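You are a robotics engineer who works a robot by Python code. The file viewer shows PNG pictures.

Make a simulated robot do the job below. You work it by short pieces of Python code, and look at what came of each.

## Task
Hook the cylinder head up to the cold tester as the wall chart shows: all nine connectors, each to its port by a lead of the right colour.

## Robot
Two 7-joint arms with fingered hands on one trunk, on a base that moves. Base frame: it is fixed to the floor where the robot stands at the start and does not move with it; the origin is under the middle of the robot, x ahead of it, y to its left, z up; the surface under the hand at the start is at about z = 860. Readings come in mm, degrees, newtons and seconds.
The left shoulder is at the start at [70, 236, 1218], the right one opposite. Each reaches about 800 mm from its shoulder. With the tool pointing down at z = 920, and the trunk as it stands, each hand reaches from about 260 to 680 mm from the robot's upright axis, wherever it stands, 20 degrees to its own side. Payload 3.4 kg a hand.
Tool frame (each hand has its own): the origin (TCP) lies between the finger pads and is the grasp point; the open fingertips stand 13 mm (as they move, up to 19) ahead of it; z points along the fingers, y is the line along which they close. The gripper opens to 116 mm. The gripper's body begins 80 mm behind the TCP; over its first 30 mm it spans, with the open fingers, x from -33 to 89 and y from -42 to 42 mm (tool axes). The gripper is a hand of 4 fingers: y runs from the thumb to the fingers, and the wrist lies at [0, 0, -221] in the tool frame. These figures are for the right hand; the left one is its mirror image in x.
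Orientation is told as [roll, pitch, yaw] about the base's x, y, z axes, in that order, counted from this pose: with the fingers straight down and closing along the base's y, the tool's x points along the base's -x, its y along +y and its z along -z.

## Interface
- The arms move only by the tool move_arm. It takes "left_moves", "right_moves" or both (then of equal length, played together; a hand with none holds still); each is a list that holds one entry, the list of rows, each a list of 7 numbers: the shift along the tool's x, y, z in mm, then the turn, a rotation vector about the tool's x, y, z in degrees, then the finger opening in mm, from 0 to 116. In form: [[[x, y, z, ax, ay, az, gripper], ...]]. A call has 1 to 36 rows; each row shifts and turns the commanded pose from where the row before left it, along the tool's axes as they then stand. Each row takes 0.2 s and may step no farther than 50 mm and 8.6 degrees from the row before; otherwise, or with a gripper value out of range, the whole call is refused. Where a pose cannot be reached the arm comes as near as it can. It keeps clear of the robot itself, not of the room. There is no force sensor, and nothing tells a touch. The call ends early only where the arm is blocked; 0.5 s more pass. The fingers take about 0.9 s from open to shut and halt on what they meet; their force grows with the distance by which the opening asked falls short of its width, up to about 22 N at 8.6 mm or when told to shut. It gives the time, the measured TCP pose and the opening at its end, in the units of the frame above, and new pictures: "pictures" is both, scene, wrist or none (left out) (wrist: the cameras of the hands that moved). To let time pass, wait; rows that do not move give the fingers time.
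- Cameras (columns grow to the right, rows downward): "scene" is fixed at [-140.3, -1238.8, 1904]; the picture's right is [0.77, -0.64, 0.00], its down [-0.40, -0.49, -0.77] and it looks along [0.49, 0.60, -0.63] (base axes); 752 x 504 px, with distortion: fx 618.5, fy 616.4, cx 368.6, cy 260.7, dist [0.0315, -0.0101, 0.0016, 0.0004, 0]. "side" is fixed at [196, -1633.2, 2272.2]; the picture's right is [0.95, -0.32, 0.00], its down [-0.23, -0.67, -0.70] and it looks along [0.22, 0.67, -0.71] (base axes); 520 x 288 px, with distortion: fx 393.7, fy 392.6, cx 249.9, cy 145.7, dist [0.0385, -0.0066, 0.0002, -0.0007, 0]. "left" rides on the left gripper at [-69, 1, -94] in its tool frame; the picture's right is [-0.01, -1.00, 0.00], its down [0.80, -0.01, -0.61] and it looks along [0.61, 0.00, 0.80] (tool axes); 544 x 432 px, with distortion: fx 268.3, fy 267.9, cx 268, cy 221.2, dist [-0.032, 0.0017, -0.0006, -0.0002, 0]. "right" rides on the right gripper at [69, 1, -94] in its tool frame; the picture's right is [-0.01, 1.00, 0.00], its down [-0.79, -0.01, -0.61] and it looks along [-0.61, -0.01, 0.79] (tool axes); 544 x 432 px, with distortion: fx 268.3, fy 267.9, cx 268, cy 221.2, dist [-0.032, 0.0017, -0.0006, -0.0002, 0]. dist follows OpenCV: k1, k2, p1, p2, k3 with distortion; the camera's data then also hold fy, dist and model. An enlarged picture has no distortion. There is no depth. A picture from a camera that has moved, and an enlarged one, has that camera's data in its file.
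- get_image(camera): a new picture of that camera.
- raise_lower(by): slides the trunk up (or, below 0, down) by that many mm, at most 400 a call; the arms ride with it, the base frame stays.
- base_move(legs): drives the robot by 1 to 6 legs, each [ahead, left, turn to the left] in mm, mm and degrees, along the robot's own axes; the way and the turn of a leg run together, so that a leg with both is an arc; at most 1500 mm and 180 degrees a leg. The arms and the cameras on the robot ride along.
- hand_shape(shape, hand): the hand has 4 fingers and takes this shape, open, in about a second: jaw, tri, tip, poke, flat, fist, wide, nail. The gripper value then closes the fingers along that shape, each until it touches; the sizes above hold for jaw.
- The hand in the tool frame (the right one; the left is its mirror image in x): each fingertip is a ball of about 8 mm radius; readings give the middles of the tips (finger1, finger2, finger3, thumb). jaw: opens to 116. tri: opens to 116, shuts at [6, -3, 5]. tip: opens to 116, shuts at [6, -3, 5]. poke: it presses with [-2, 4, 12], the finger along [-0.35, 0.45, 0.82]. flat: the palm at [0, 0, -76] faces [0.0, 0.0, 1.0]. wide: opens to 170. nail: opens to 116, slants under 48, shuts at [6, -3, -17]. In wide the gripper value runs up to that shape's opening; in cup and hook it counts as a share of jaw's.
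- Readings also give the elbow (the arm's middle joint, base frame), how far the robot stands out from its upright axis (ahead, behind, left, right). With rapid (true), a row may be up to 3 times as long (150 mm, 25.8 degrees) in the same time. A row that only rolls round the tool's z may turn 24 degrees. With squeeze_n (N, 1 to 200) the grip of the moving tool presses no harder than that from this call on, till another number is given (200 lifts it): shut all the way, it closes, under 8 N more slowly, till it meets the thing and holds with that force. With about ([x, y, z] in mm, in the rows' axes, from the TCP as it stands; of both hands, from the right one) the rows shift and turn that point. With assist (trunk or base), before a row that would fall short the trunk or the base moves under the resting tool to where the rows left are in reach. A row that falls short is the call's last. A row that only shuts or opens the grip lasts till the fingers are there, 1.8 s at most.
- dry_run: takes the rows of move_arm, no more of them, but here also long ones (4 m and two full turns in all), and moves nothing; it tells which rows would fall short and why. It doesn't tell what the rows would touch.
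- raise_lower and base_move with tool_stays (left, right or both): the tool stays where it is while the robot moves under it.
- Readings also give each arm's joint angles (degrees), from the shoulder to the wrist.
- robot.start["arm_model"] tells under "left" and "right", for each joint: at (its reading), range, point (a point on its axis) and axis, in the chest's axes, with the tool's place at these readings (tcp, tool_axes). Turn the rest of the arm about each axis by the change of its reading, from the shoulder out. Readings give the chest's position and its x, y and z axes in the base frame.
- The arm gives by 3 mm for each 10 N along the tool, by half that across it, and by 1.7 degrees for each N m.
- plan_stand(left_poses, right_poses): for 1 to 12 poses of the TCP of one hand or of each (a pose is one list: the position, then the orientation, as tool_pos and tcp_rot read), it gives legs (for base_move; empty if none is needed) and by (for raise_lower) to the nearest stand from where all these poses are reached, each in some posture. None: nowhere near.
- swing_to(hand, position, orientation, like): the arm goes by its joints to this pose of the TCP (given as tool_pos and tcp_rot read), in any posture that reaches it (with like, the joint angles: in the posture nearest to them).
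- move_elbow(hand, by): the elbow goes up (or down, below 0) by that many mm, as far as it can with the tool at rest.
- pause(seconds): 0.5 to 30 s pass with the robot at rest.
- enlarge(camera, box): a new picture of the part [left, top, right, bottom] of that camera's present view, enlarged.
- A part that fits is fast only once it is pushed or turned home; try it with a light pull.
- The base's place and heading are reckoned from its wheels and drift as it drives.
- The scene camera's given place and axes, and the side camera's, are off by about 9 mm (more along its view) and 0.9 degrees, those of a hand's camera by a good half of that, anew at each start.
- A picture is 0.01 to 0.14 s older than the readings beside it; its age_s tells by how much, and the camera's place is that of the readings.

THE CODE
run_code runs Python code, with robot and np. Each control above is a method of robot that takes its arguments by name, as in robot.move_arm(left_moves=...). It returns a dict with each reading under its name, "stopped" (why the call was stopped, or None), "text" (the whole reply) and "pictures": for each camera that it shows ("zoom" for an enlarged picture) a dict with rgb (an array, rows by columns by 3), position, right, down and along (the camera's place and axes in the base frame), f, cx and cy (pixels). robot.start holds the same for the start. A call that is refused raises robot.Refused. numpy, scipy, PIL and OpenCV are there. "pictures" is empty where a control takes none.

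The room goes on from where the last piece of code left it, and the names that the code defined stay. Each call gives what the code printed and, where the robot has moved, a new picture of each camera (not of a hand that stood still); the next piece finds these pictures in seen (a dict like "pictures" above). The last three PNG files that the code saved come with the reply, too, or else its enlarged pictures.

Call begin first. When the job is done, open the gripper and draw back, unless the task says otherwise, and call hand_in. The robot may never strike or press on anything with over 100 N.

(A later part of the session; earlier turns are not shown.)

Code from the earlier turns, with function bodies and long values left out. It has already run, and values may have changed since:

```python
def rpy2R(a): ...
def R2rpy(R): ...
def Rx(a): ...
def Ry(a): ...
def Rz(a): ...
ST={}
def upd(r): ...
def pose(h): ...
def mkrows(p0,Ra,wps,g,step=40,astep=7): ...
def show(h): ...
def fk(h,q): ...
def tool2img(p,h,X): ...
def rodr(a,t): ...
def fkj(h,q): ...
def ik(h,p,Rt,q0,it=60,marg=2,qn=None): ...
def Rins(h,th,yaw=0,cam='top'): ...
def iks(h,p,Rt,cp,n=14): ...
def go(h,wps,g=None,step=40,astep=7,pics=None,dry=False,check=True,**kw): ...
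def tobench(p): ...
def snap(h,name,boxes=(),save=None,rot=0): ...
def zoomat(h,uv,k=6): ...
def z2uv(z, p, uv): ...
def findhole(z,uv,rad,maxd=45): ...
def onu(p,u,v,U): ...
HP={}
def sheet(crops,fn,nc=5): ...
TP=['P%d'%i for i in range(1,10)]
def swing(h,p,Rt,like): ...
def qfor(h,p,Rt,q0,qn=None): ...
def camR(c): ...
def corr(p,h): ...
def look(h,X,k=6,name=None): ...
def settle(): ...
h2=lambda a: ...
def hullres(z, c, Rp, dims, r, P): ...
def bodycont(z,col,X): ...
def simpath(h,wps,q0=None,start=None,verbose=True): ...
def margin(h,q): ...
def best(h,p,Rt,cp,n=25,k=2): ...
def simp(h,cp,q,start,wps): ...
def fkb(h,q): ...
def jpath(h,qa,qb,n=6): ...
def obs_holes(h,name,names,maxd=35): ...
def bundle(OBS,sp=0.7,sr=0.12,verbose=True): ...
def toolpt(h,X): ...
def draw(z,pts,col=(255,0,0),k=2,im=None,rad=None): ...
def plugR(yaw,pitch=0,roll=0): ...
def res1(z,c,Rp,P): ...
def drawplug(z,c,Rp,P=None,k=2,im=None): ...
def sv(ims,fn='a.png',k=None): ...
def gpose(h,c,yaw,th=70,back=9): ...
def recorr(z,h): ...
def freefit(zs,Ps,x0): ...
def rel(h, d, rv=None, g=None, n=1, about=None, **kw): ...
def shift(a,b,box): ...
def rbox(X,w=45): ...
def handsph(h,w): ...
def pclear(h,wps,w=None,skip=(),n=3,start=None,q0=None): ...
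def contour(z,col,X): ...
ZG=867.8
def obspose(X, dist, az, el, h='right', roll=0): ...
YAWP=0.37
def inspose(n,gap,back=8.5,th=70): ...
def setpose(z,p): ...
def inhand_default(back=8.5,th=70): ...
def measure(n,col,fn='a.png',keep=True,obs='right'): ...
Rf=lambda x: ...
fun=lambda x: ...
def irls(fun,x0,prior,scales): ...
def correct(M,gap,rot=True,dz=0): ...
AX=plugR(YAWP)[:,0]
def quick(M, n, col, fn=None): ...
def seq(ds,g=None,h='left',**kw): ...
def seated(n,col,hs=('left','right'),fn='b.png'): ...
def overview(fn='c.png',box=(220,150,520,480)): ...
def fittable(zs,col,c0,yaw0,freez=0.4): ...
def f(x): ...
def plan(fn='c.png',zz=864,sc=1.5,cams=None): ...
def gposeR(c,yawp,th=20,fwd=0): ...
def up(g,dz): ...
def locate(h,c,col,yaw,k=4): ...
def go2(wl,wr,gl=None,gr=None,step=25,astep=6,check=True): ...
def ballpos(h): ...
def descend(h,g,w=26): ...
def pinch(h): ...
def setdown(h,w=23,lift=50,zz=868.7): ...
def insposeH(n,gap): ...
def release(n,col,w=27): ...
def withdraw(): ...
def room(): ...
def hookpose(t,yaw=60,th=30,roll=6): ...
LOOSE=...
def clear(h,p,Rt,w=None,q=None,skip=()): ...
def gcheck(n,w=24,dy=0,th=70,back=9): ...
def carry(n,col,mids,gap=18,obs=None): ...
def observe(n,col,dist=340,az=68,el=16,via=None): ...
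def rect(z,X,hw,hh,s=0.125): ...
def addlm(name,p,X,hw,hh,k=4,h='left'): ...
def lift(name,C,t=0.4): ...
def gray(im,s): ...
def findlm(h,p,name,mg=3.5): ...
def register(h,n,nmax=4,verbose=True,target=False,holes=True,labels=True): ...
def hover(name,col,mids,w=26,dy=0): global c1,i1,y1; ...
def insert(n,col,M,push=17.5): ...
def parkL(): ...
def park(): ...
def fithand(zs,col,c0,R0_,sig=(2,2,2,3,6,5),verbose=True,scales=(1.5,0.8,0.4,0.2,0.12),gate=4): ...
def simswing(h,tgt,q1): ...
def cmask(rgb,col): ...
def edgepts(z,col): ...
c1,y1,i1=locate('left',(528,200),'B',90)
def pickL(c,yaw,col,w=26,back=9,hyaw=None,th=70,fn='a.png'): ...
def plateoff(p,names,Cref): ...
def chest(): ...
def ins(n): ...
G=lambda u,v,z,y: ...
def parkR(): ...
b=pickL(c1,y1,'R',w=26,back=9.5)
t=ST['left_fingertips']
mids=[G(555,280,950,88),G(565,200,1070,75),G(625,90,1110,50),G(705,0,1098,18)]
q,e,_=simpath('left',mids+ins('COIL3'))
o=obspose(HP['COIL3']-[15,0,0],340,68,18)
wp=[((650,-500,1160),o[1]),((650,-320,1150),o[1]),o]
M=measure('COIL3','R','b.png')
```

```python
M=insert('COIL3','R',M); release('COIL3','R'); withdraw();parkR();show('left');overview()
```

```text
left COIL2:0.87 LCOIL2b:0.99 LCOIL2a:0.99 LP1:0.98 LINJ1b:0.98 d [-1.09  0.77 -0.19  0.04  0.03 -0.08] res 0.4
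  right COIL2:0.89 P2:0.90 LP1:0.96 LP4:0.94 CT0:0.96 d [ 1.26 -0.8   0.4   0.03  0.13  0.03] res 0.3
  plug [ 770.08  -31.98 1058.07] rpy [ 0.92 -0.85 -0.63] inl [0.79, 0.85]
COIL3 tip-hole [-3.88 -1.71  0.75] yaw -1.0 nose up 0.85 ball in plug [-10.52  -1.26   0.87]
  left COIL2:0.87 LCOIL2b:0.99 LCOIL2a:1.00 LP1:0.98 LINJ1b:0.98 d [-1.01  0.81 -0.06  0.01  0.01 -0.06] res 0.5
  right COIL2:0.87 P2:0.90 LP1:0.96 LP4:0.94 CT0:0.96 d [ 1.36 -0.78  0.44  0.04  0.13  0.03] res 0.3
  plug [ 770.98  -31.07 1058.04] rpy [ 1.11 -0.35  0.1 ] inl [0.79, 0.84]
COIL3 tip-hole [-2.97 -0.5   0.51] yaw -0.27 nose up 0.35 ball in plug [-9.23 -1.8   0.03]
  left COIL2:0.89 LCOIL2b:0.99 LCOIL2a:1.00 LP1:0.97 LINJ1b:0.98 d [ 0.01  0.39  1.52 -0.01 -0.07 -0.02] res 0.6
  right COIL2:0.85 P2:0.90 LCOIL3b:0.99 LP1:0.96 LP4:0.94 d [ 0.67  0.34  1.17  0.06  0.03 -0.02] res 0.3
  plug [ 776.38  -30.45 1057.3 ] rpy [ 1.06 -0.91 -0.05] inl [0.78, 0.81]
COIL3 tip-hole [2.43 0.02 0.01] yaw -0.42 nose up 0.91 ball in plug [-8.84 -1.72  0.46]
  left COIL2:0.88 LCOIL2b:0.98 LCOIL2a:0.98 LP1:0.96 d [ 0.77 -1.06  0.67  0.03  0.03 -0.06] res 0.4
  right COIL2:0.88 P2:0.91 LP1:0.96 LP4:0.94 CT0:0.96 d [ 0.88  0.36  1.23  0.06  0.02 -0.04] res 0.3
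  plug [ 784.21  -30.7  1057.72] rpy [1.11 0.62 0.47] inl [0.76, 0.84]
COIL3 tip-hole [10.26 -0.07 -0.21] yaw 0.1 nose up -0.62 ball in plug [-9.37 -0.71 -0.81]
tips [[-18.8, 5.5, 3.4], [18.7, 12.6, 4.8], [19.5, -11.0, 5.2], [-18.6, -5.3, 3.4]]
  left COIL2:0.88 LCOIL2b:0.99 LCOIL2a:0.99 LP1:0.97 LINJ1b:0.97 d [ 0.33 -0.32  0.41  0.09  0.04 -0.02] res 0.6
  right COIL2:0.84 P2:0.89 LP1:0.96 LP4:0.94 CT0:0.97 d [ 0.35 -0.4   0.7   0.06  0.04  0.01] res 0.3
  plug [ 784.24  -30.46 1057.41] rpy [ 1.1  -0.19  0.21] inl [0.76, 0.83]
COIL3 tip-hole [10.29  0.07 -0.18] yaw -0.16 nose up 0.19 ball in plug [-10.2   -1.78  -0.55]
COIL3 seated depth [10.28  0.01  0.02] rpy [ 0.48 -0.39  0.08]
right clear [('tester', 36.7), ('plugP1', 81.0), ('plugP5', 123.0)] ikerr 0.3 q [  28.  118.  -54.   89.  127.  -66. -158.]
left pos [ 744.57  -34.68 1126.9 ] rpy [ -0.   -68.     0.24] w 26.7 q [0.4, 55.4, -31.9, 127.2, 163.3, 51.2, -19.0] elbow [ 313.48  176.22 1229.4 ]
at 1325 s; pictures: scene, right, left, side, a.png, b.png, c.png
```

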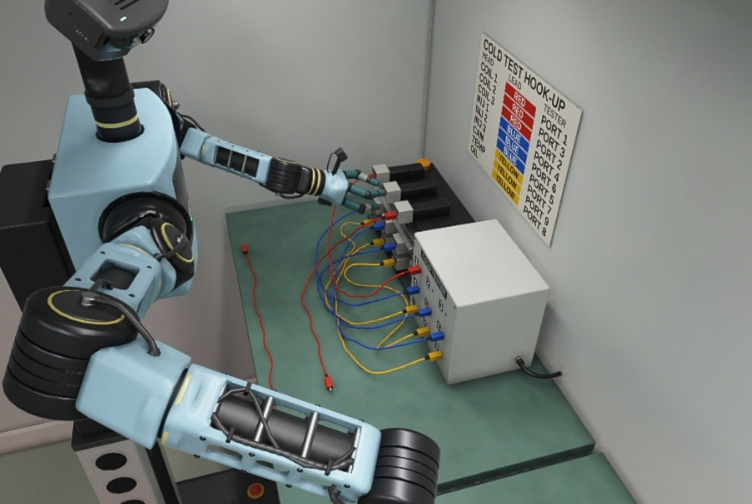

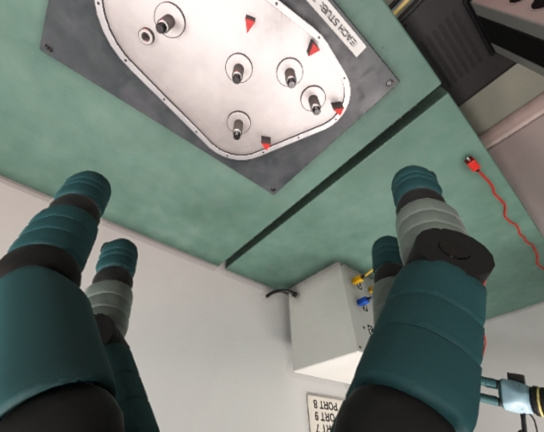

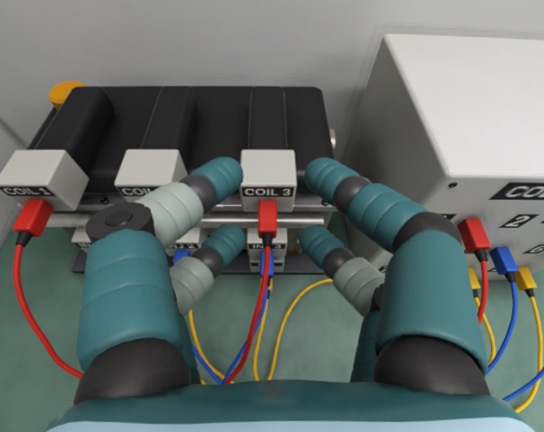

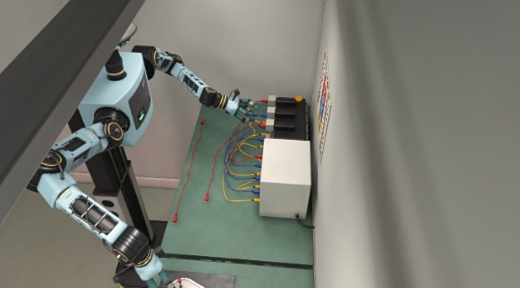

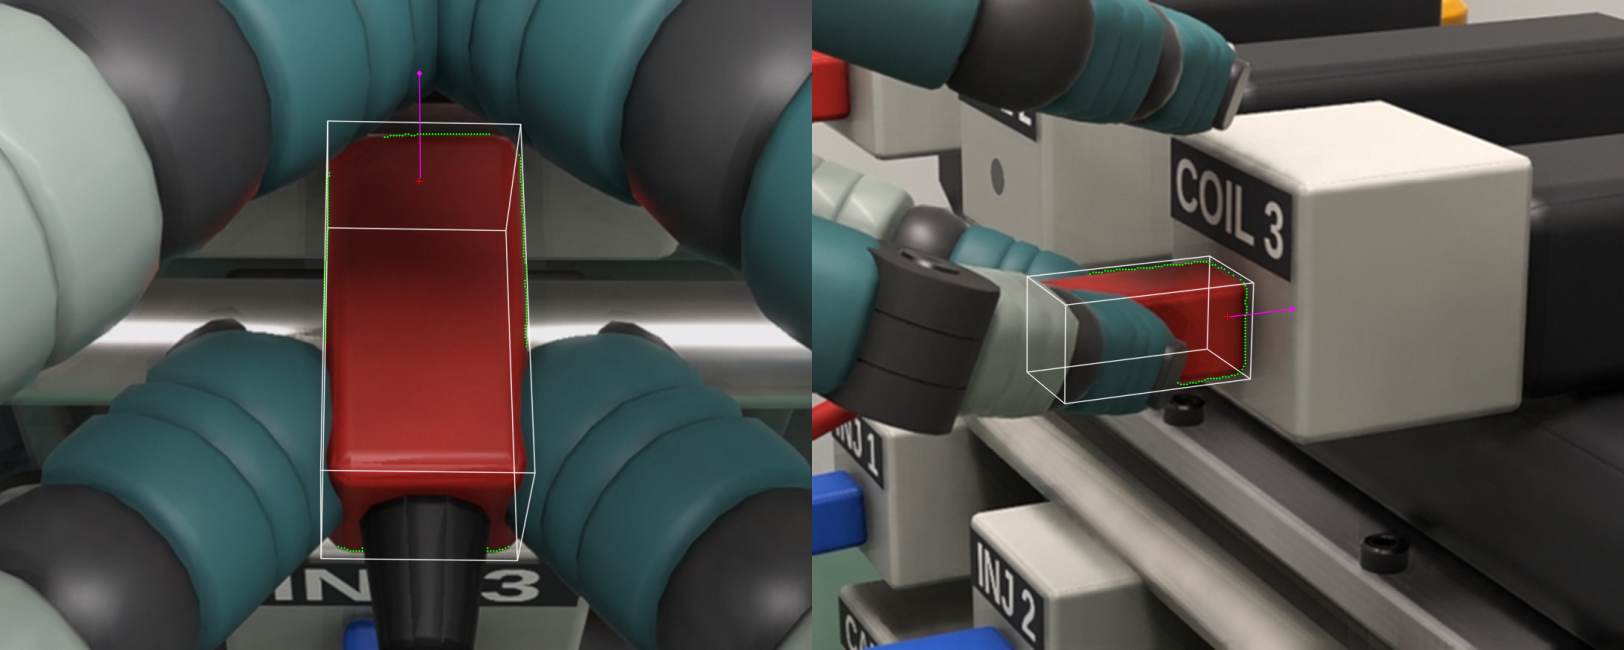

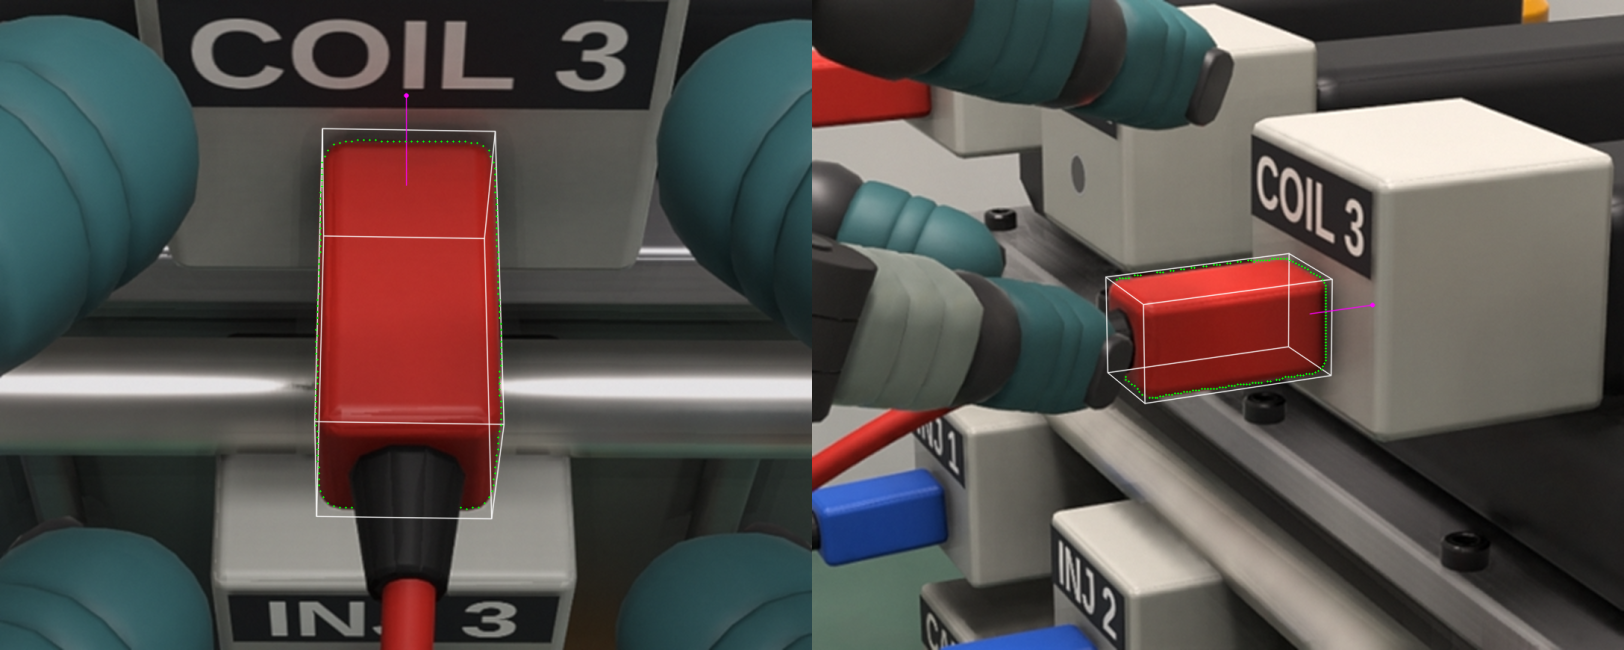

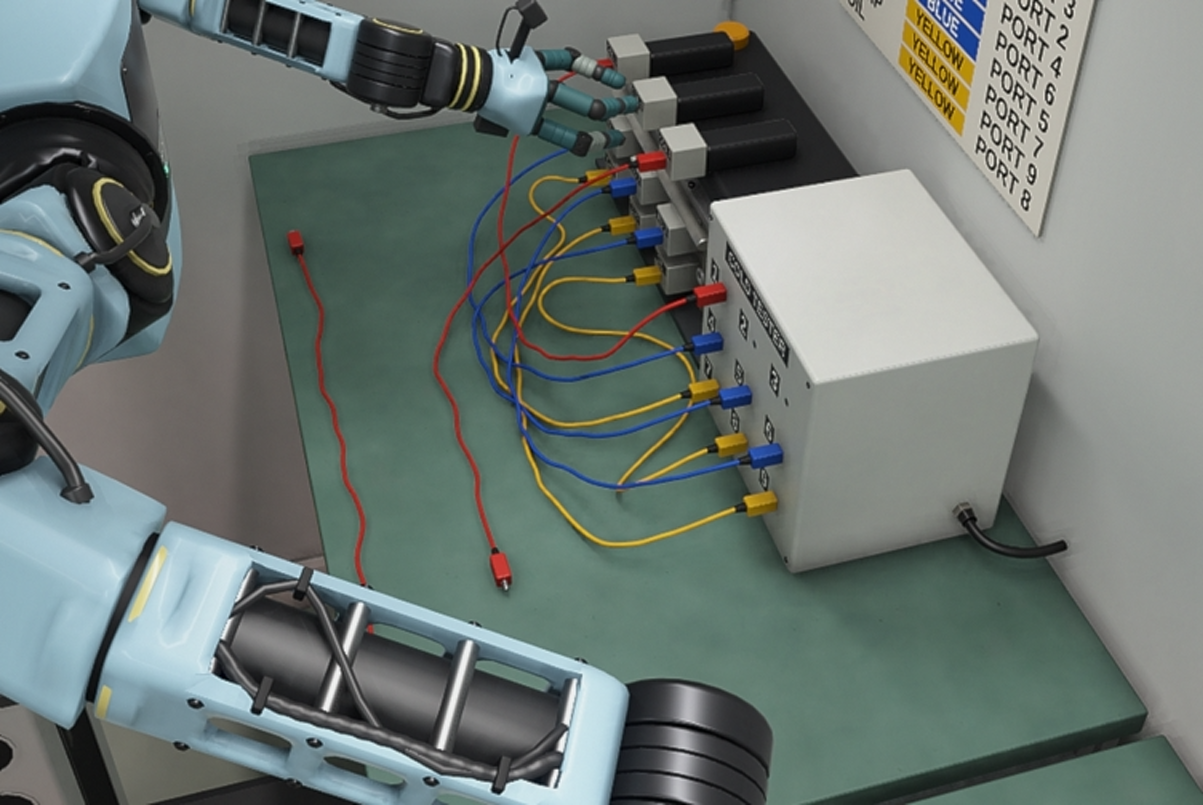

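```python
mids=[((705,-100,1130),Rins('left',70,-10)),((640,-225,1110),Rins('left',70,-45)),((568,-305,1010),Rins('left',70,-80))]
u,v,yw=LOOSE['R3R'];wp=mids+[up(gpose('left',(u,v,ZG),yw),42),gpose('left',(u,v,ZG),yw)]
q,e,_=simpath('left',wp)
if e<4: hover('R3R','R',mids,w=26)
```

```text
[ 705. -100. 1130.] [ -2.  54. -37. 133. 157.  48. -21.] err 0.0 elbow [ 306.  170. 1223.]
   [ 640. -225. 1110.] [ 20.  61. -65. 130. 162.  23. -25.] err 0.1 elbow [ 355.  185. 1256.]
   [ 568. -305. 1010.] [ 39.  47. -91. 105. 160. -12. -31.] err 0.1 elbow [ 419.  140. 1236.]
   [ 556. -327.  929.] [ 35.  33. -91.  79. 158. -28. -38.] err 0.1 elbow [ 430.   82. 1196.]
   [ 556. -327.  887.] [ 30.  26. -88.  66. 159. -35. -43.] err 0.1 elbow [ 422.   53. 1176.]
R3R [('R1R', 132.3), ('plugP8', 144.4), ('plugP5', 151.4)]
left clear [('R3R', 31.6), ('plugCOIL3', 38.3), ('table', 43.0)] ikerr 0.2 q [ 35.  33. -92.  79. 159. -28. -39.]
plug on table [ 557.42 -333.65  865.8   -89.65] inliers [0.97]
left pos [ 557.11 -323.82  929.8 ] rpy [ -1.2  -69.7  -88.66] w 26.4 q [25.2, 32.6, -77.2, 80.4, 137.8, -31.8, -24.9] elbow [ 402.88   81.49 1178.2 ]
at 1329 s; pictures: scene, left, side, a.png
```

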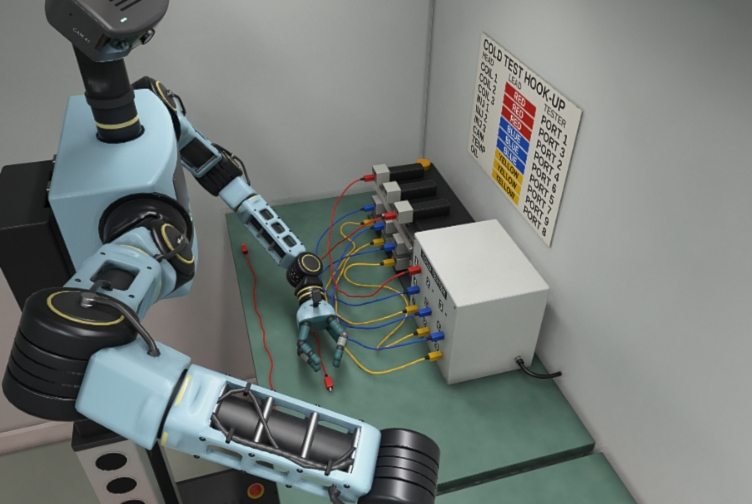

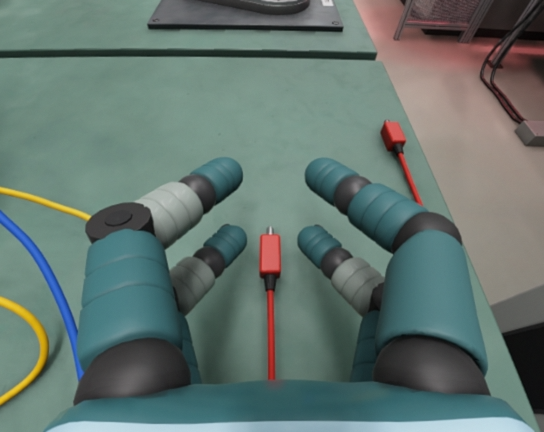

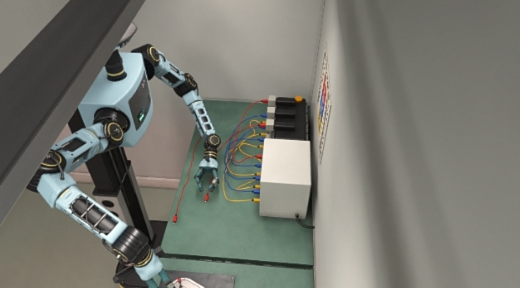

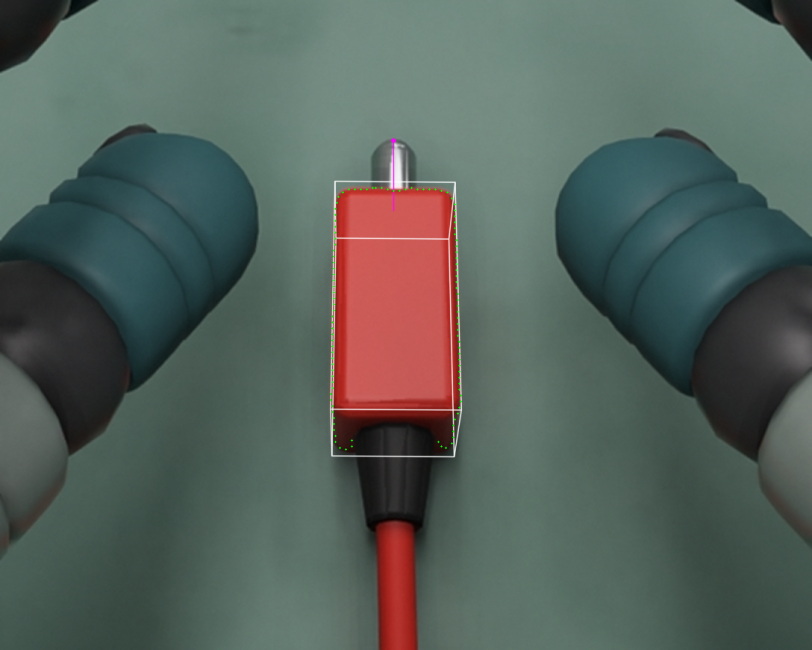

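```python
del LOOSE['R3R']
b=pickL(c1,y1,'R',w=26,back=10.3)
t=ST['left_fingertips'];assert -11<b[0]<-7 and abs(t[1][1]+t[2][1])<4
mids=[G(560,-345,960,-88),G(600,-430,1040,-79),G(690,-445,1055,-60),G(724,-360,1050,-27)]
q,e,_=simpath('left',mids+ins('P2'));assert e<3
carry('P2','R',mids)
M=observe('P2','R',320,72,23)
```

```text
plug on table [ 555.77 -335.63  865.8   -89.64] inliers [0.96]
ball [ 557.2  -324.31  867.28]
tips [[-19.7, 5.1, 3.6], [19.3, 12.7, 4.7], [18.6, -11.4, 4.1], [-18.9, -3.7, 2.6]]
  plug [ 558.57 -335.32  891.32] rpy [  0.41  -0.04 -89.82] inl [0.81]
ball in plug [-11.26  -1.08   2.18]
Traceback (most recent call last):
  File "code160", line 3, in <module>
    t=ST['left_fingertips'];assert -11<b[0]<-7 and abs(t[1][1]+t[2][1])<4
                                   ^^^^^^^^^^^^^^^^^^^^^^^^^^^^^^^^^^^^^^
AssertionError
at 1336 s; pictures: scene, left, side, a.png
```

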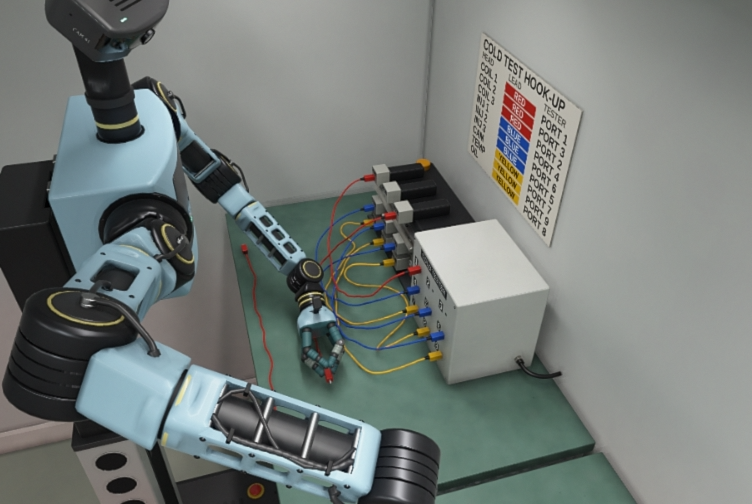

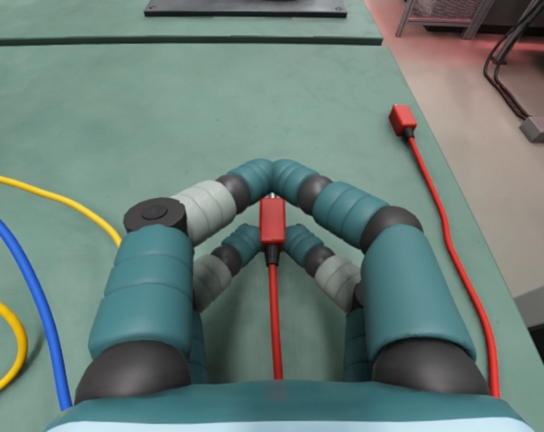

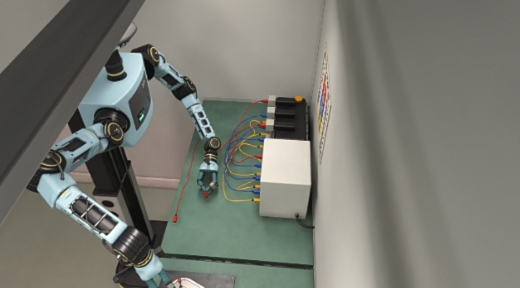

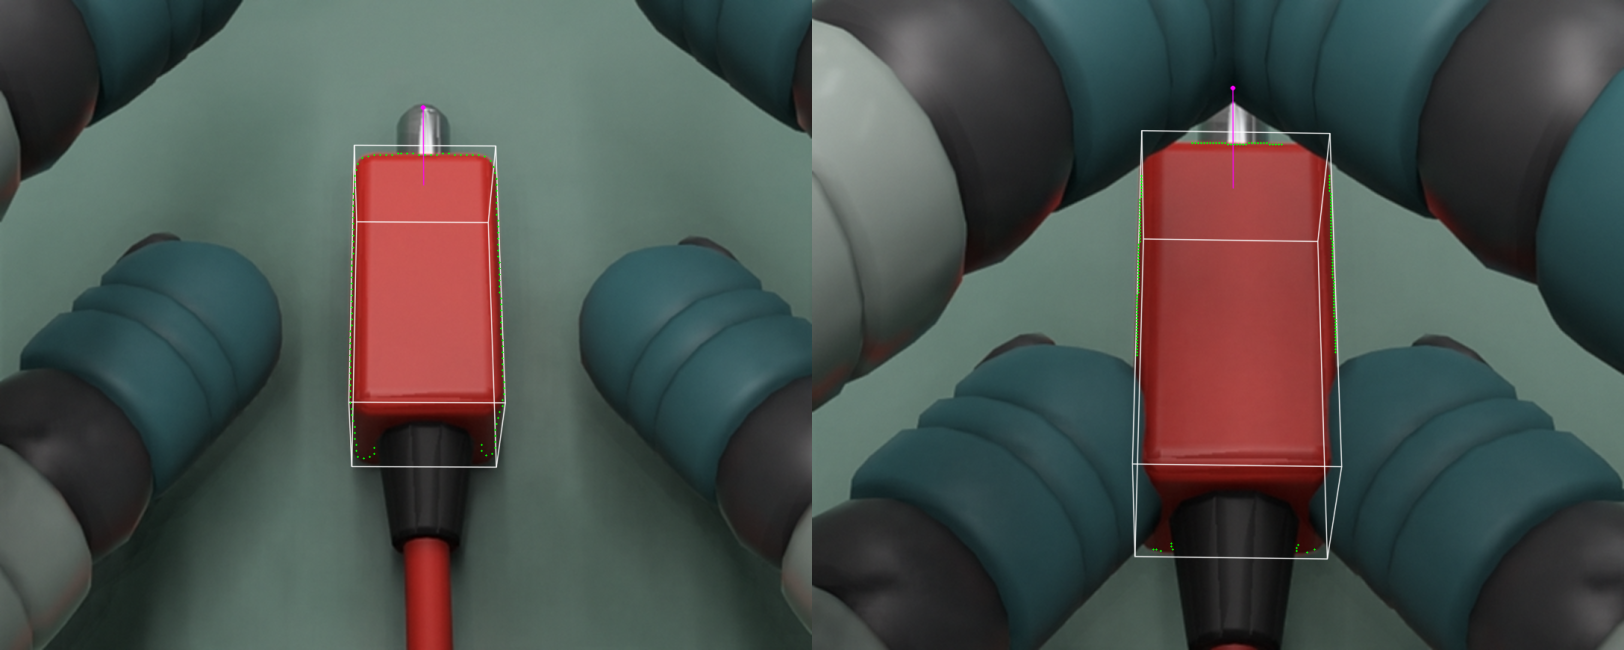

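```python
setdown('left',w=26,lift=42,zz=868.7)
c1,y1,i1=locate('left',(557,-335),'R',-90)
b=pickL(c1,y1,'R',w=26,back=9.2)
```

```text
plug on table [ 557.1  -335.37  865.8   -89.88] inliers [0.96]
plug on table [ 559.37 -333.61  865.8   -89.54] inliers [0.97]
ball [ 559.07 -325.48  867.95]
tips [[-18.4, 2.3, 0.2], [18.3, 12.0, 4.1], [19.2, -11.5, 4.2], [-19.2, -6.4, 1.0]]
  plug [ 558.68 -334.    891.17] rpy [ -0.56  -0.68 -89.58] inl [0.81]
ball in plug [-8.02 -1.17  1.58]
at 1355 s; pictures: scene, left, side, a.png
```

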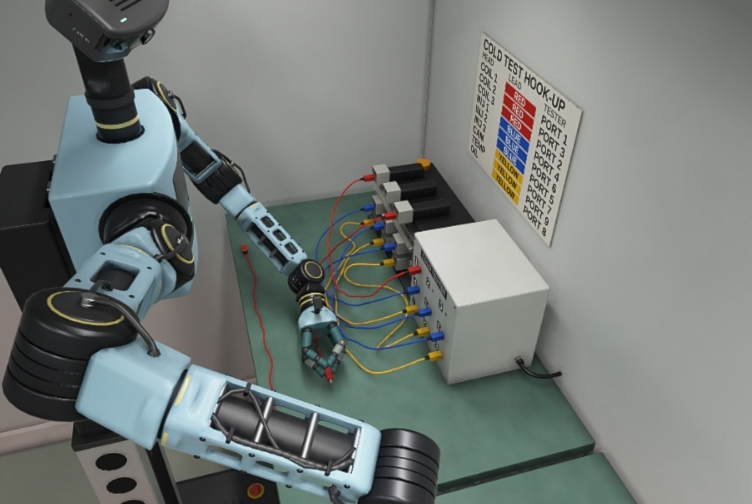

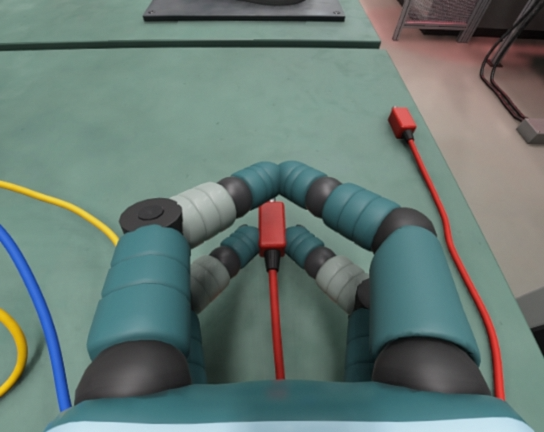

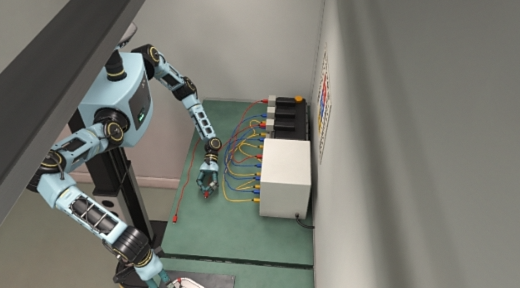

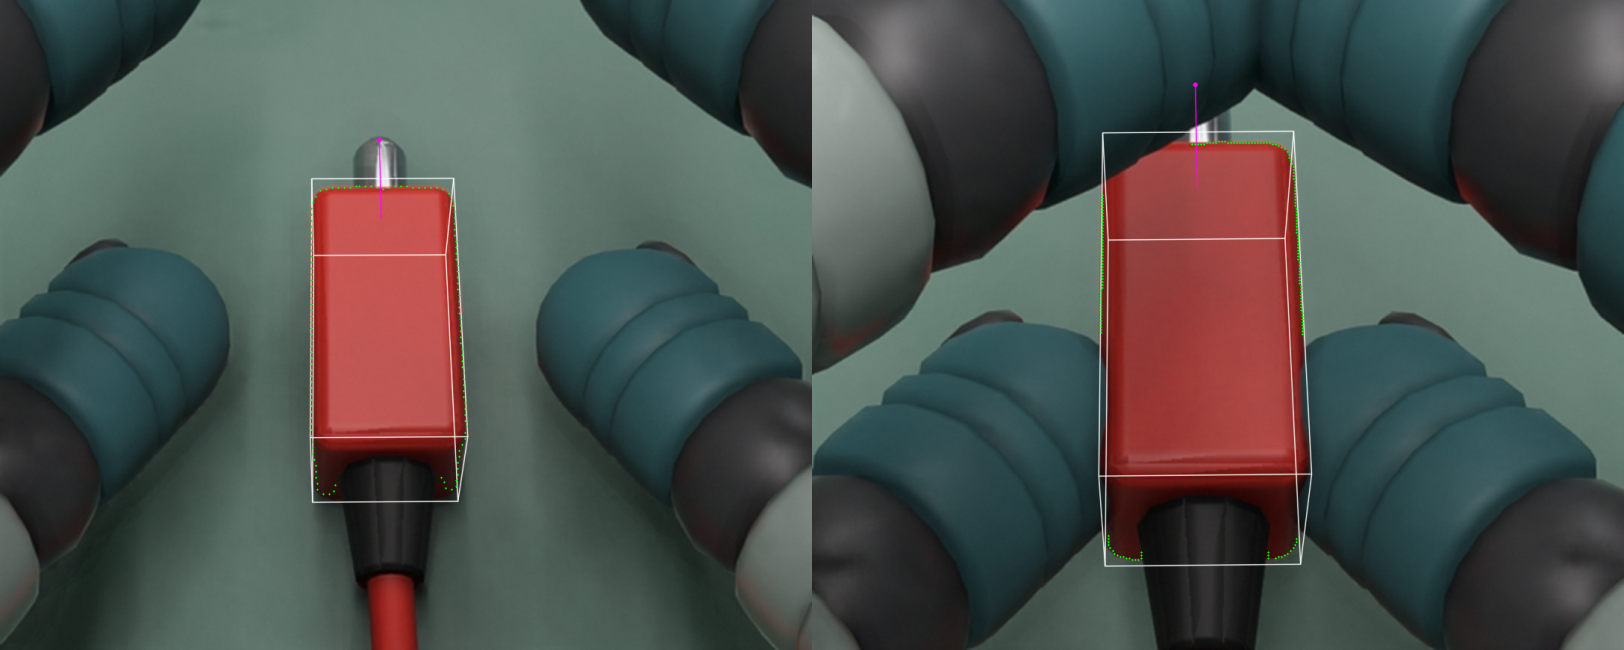

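```python
mids=[G(560,-345,960,-88),G(600,-430,1040,-79),G(690,-445,1055,-60),G(724,-360,1050,-27)]
q,e,_=simpath('left',mids+ins('P2'));assert e<3
carry('P2','R',mids)
M=observe('P2','R',320,72,23)
```

```text
[ 560. -339.  979.] [ 31.  37. -81.  92. 134. -24. -14.] err 0.0 elbow [ 413.  100. 1198.]
   [ 599. -424. 1059.] [  59.   26. -105.  100.  134.    5.   13.] err 0.1 elbow [ 507.   54. 1259.]
   [ 687. -440. 1074.] [  67.   16. -111.   92.  150.   24.   15.] err 0.1 elbow [ 535.    9. 1286.]
   [ 718. -357. 1069.] [  62.   18. -109.  100.  159.   61.   13.] err 0.1 elbow [ 522.   18. 1264.]
   [ 728. -287. 1061.] [  55.   15. -104.   97.  162.   86.   15.] err 0.1 elbow [ 508.    3. 1237.]
   [ 753. -287. 1053.] [  54.   14. -102.   92.  162.   81.   15.] err 0.1 elbow [ 507.   -2. 1235.]
   [ 783. -286. 1053.] [ 54.  13. -99.  86. 162.  76.  13.] err 0.1 elbow [ 508.   -7. 1234.]
left clear [('tester', 28.2), ('plugP1', 38.0), ('plugP5', 46.3)] ikerr 0.3 q [  54.   14. -102.   92.  162.   81.   15.]
left pos [ 752.54 -285.06 1054.6 ] rpy [ -0.7  -69.7    0.54] w 10.7 q [37.7, 15.7, -83.7, 93.0, 148.6, 75.7, 1.7] elbow [ 458.98    5.11 1184.5 ]
right clear [('tester', 52.0), ('plugP6', 155.4), ('plugP5', 195.2)] ikerr 0.3 q [  38.   49.  -40.  100.   78.  -77. -129.]
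  left P3:0.91 CT2:1.00 LP3:0.90 CT3:0.99 CT1:1.00 d [-0.51 -0.37  0.59 -0.01  0.04 -0.05] res 0.5
  right P3:0.95 LP2:0.98 CT2:0.99 LP3:0.99 CT3:1.00 d [ 0.05  0.42  0.2   0.03  0.08 -0.06] res 0.5
  plug [ 758.17 -283.83 1035.8 ] rpy [ 0.52 -1.45  0.69] inl [0.76, 0.91]
P2 tip-hole [-17.65   1.64   3.71] yaw 0.32 nose up 1.45 ball in plug [-8.73 -1.4   0.03]
at 1378 s; pictures: scene, right, left, side, b.png
```

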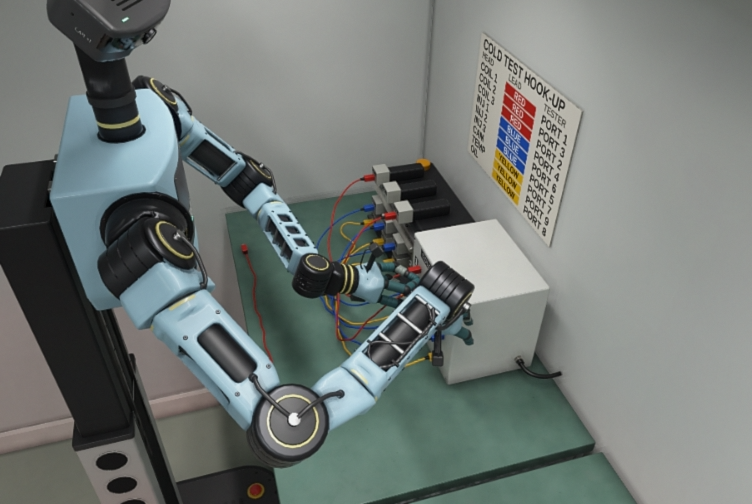

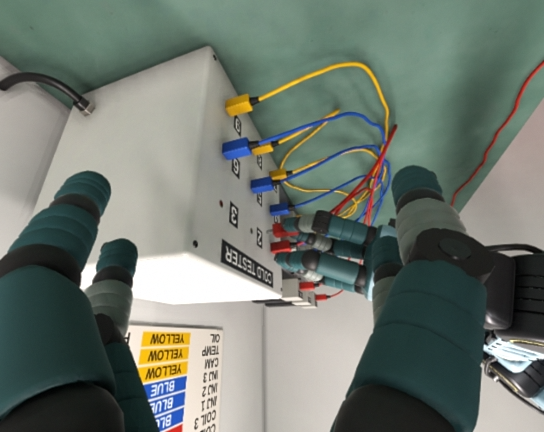

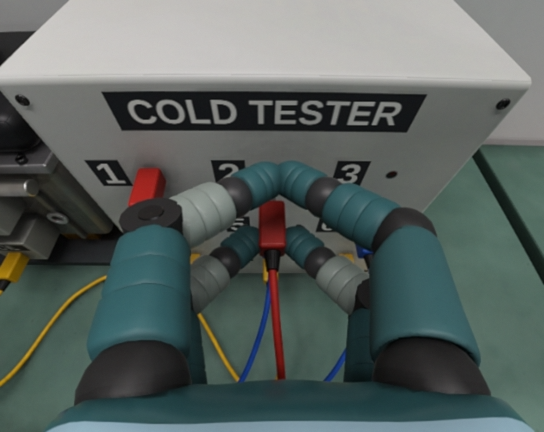

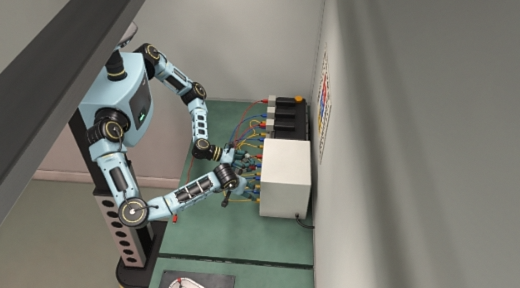

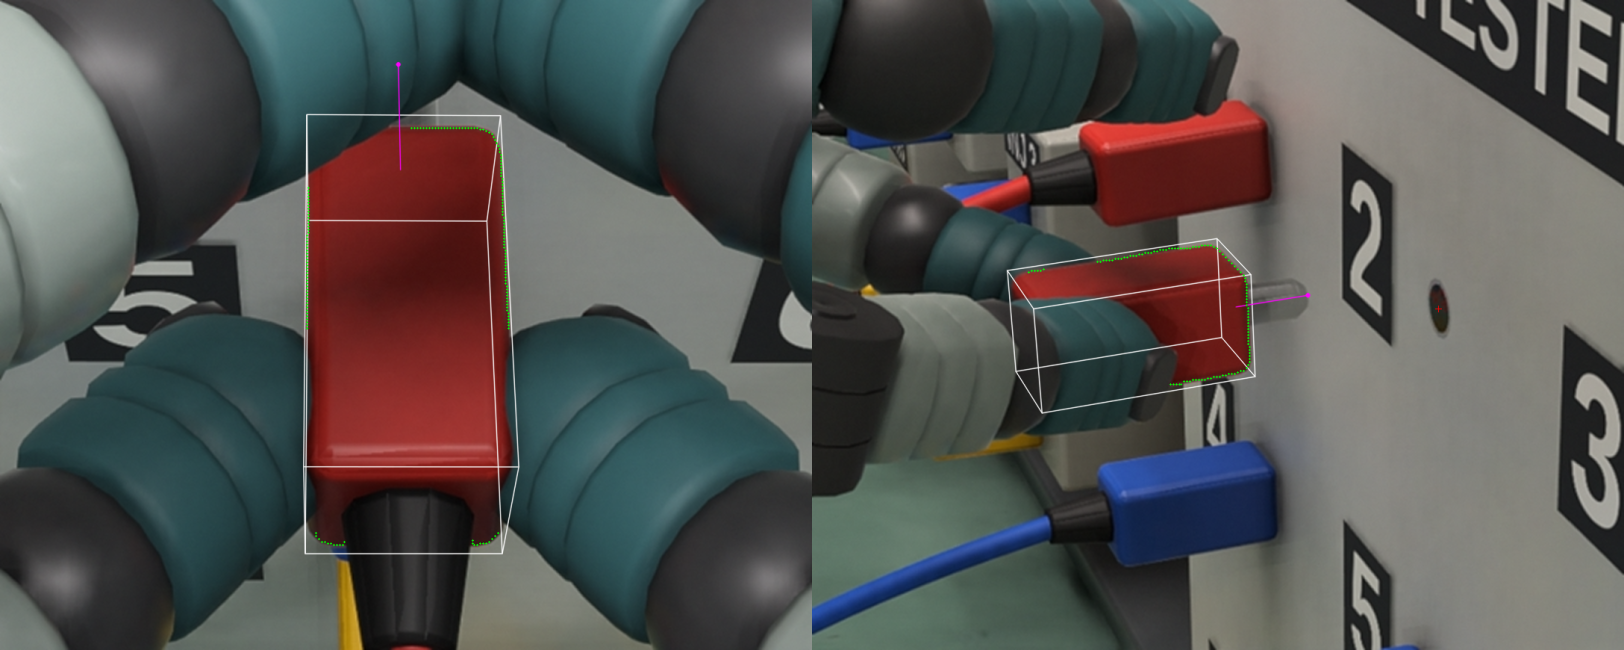

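```python
def insert(n,col,M,push=17.5,tilt=1.2):
    correct(M,3);M=measure(n,col,'a.png')
    for k in range(3):
        if np.abs(M['d'][1:]).max()<0.7 and abs(M['yaw'])<1.6 and abs(M['up'])<1.6: break
        correct(M,3,rot=max(abs(M['yaw']),abs(M['up']))>1);M=measure(n,col,'a.png')
    else: raise RuntimeError('not centred')
    A=plugR(YAWP);d=A@(np.array([4.7,0,0])-M['d'])
    lat=d-AX*(d@AX);fw=AX*(d@AX)
    seq([lat+fw*0.2,fw*0.2,fw*0.2,fw*0.2,fw*0.2])
    M=measure(n,col,'a.png')
    if M['d'][0]<1.2 or np.abs(M['d'][1:]).max()>1.0:
        seq([-AX*4,-AX*4]);raise RuntimeError('pin did not enter')
    if n in TP:
        seq([AX*2.5]*2);rel('left',[0,0,0],rv=[0,-tilt,0],about=ballpos('left')+AX*8,n=2);s=(push-9.7)/4;seq([AX*s]*4+[AX*0]*2)
    else:
        s=(push-4.7)/6;seq([AX*s]*6+[AX*0]*2)
    seq([-AX*2.5]*2)
    M=measure(n,col,'a.png');print('tips',ST['left_fingertips'])
    if M['d'][0]<9.6: raise RuntimeError('not home')
    return M
M=insert('P2','R',M); release('P2','R'); withdraw();parkR();show('left');overview()
```

```text
left P3:0.89 CT2:0.99 CT3:1.00 CT1:1.00 CT4:1.00 d [ 0.18 -0.57 -0.54  0.04  0.07 -0.1 ] res 0.4
  right P3:0.95 CT2:0.99 LP3:0.99 CT3:0.99 CT1:0.99 d [ 0.12  0.41  0.32  0.03  0.06 -0.08] res 0.6
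  plug [ 773.28 -284.9  1032.12] rpy [ 0.78 -0.43 -0.23] inl [0.77, 0.86]
P2 tip-hole [-2.55  0.09 -0.39] yaw -0.6 nose up 0.43 ball in plug [-8.1  -0.67 -0.39]
  left P3:0.89 CT2:0.99 CT3:0.99 CT1:0.99 CT4:1.00 d [-1.05  0.01 -0.63 -0.03  0.1  -0.15] res 0.5
  right P3:0.95 CT2:0.98 LP3:0.99 CT3:0.99 CT1:0.95 d [ 0.12  0.43  0.29  0.04  0.06 -0.08] res 0.7
  plug [ 778.54 -285.34 1033.02] rpy [0.11 0.96 1.11] inl [0.78, 0.85]
P2 tip-hole [ 2.71  0.18 -0.08] yaw 0.74 nose up -0.96 ball in plug [-6.84 -1.65  0.64]
  left CT3:0.99 CT1:0.99 CT4:1.00 CT0:1.00 LP1:0.98 d [-0.37 -0.44 -0.77  0.02 -0.02 -0.09] res 0.3
  right P3:0.96 LP3:0.99 CT3:0.99 CT4:0.99 LP6:0.91 d [ 0.74 -0.32  0.06  0.06  0.03  0.  ] res 0.5
  plug [ 785.97 -285.16 1032.62] rpy [-0.02 -0.35  0.82] inl [0.78, 0.86]
P2 tip-hole [10.14  0.19  0.07] yaw 0.45 nose up 0.35 ball in plug [-7.89 -2.18 -0.46]
tips [[-18.4, 2.3, 0.2], [18.3, 12.0, 4.1], [19.2, -11.5, 4.2], [-19.2, -6.4, 1.0]]
  left CT2:0.92 CT3:0.99 CT1:0.99 CT4:1.00 CT0:1.00 d [ 0.16 -1.25 -2.03  0.06  0.06 -0.07] res 0.4
  right P3:0.95 LP3:0.98 CT3:0.99 CT4:0.98 LP6:0.91 d [-0.28 -0.57 -0.05  0.06 -0.02  0.02] res 0.3
  plug [ 785.95 -285.13 1032.71] rpy [-0.82 -0.44  0.01] inl [0.78, 0.86]
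P2 tip-hole [10.12 -0.12  0.2 ] yaw -0.36 nose up 0.44 ball in plug [-7.85 -0.83 -0.56]
P2 seated depth [10.15  0.3   0.01] rpy [-0.22 -0.12  1.12]
right clear [('tester', 68.1), ('plugP6', 163.1), ('plugP2', 172.6)] ikerr 0.3 q [  26.  119.  -53.   90.  128.  -64. -159.]
left pos [ 748.23 -286.19 1102.3 ] rpy [  0.   -69.5   -0.26] w 26.9 q [35.7, 16.5, -77.4, 101.8, 149.9, 79.0, -8.0] elbow [ 452.27    8.94 1182.4 ]
at 1443 s; pictures: scene, right, left, side, a.png, b.png, c.png
```

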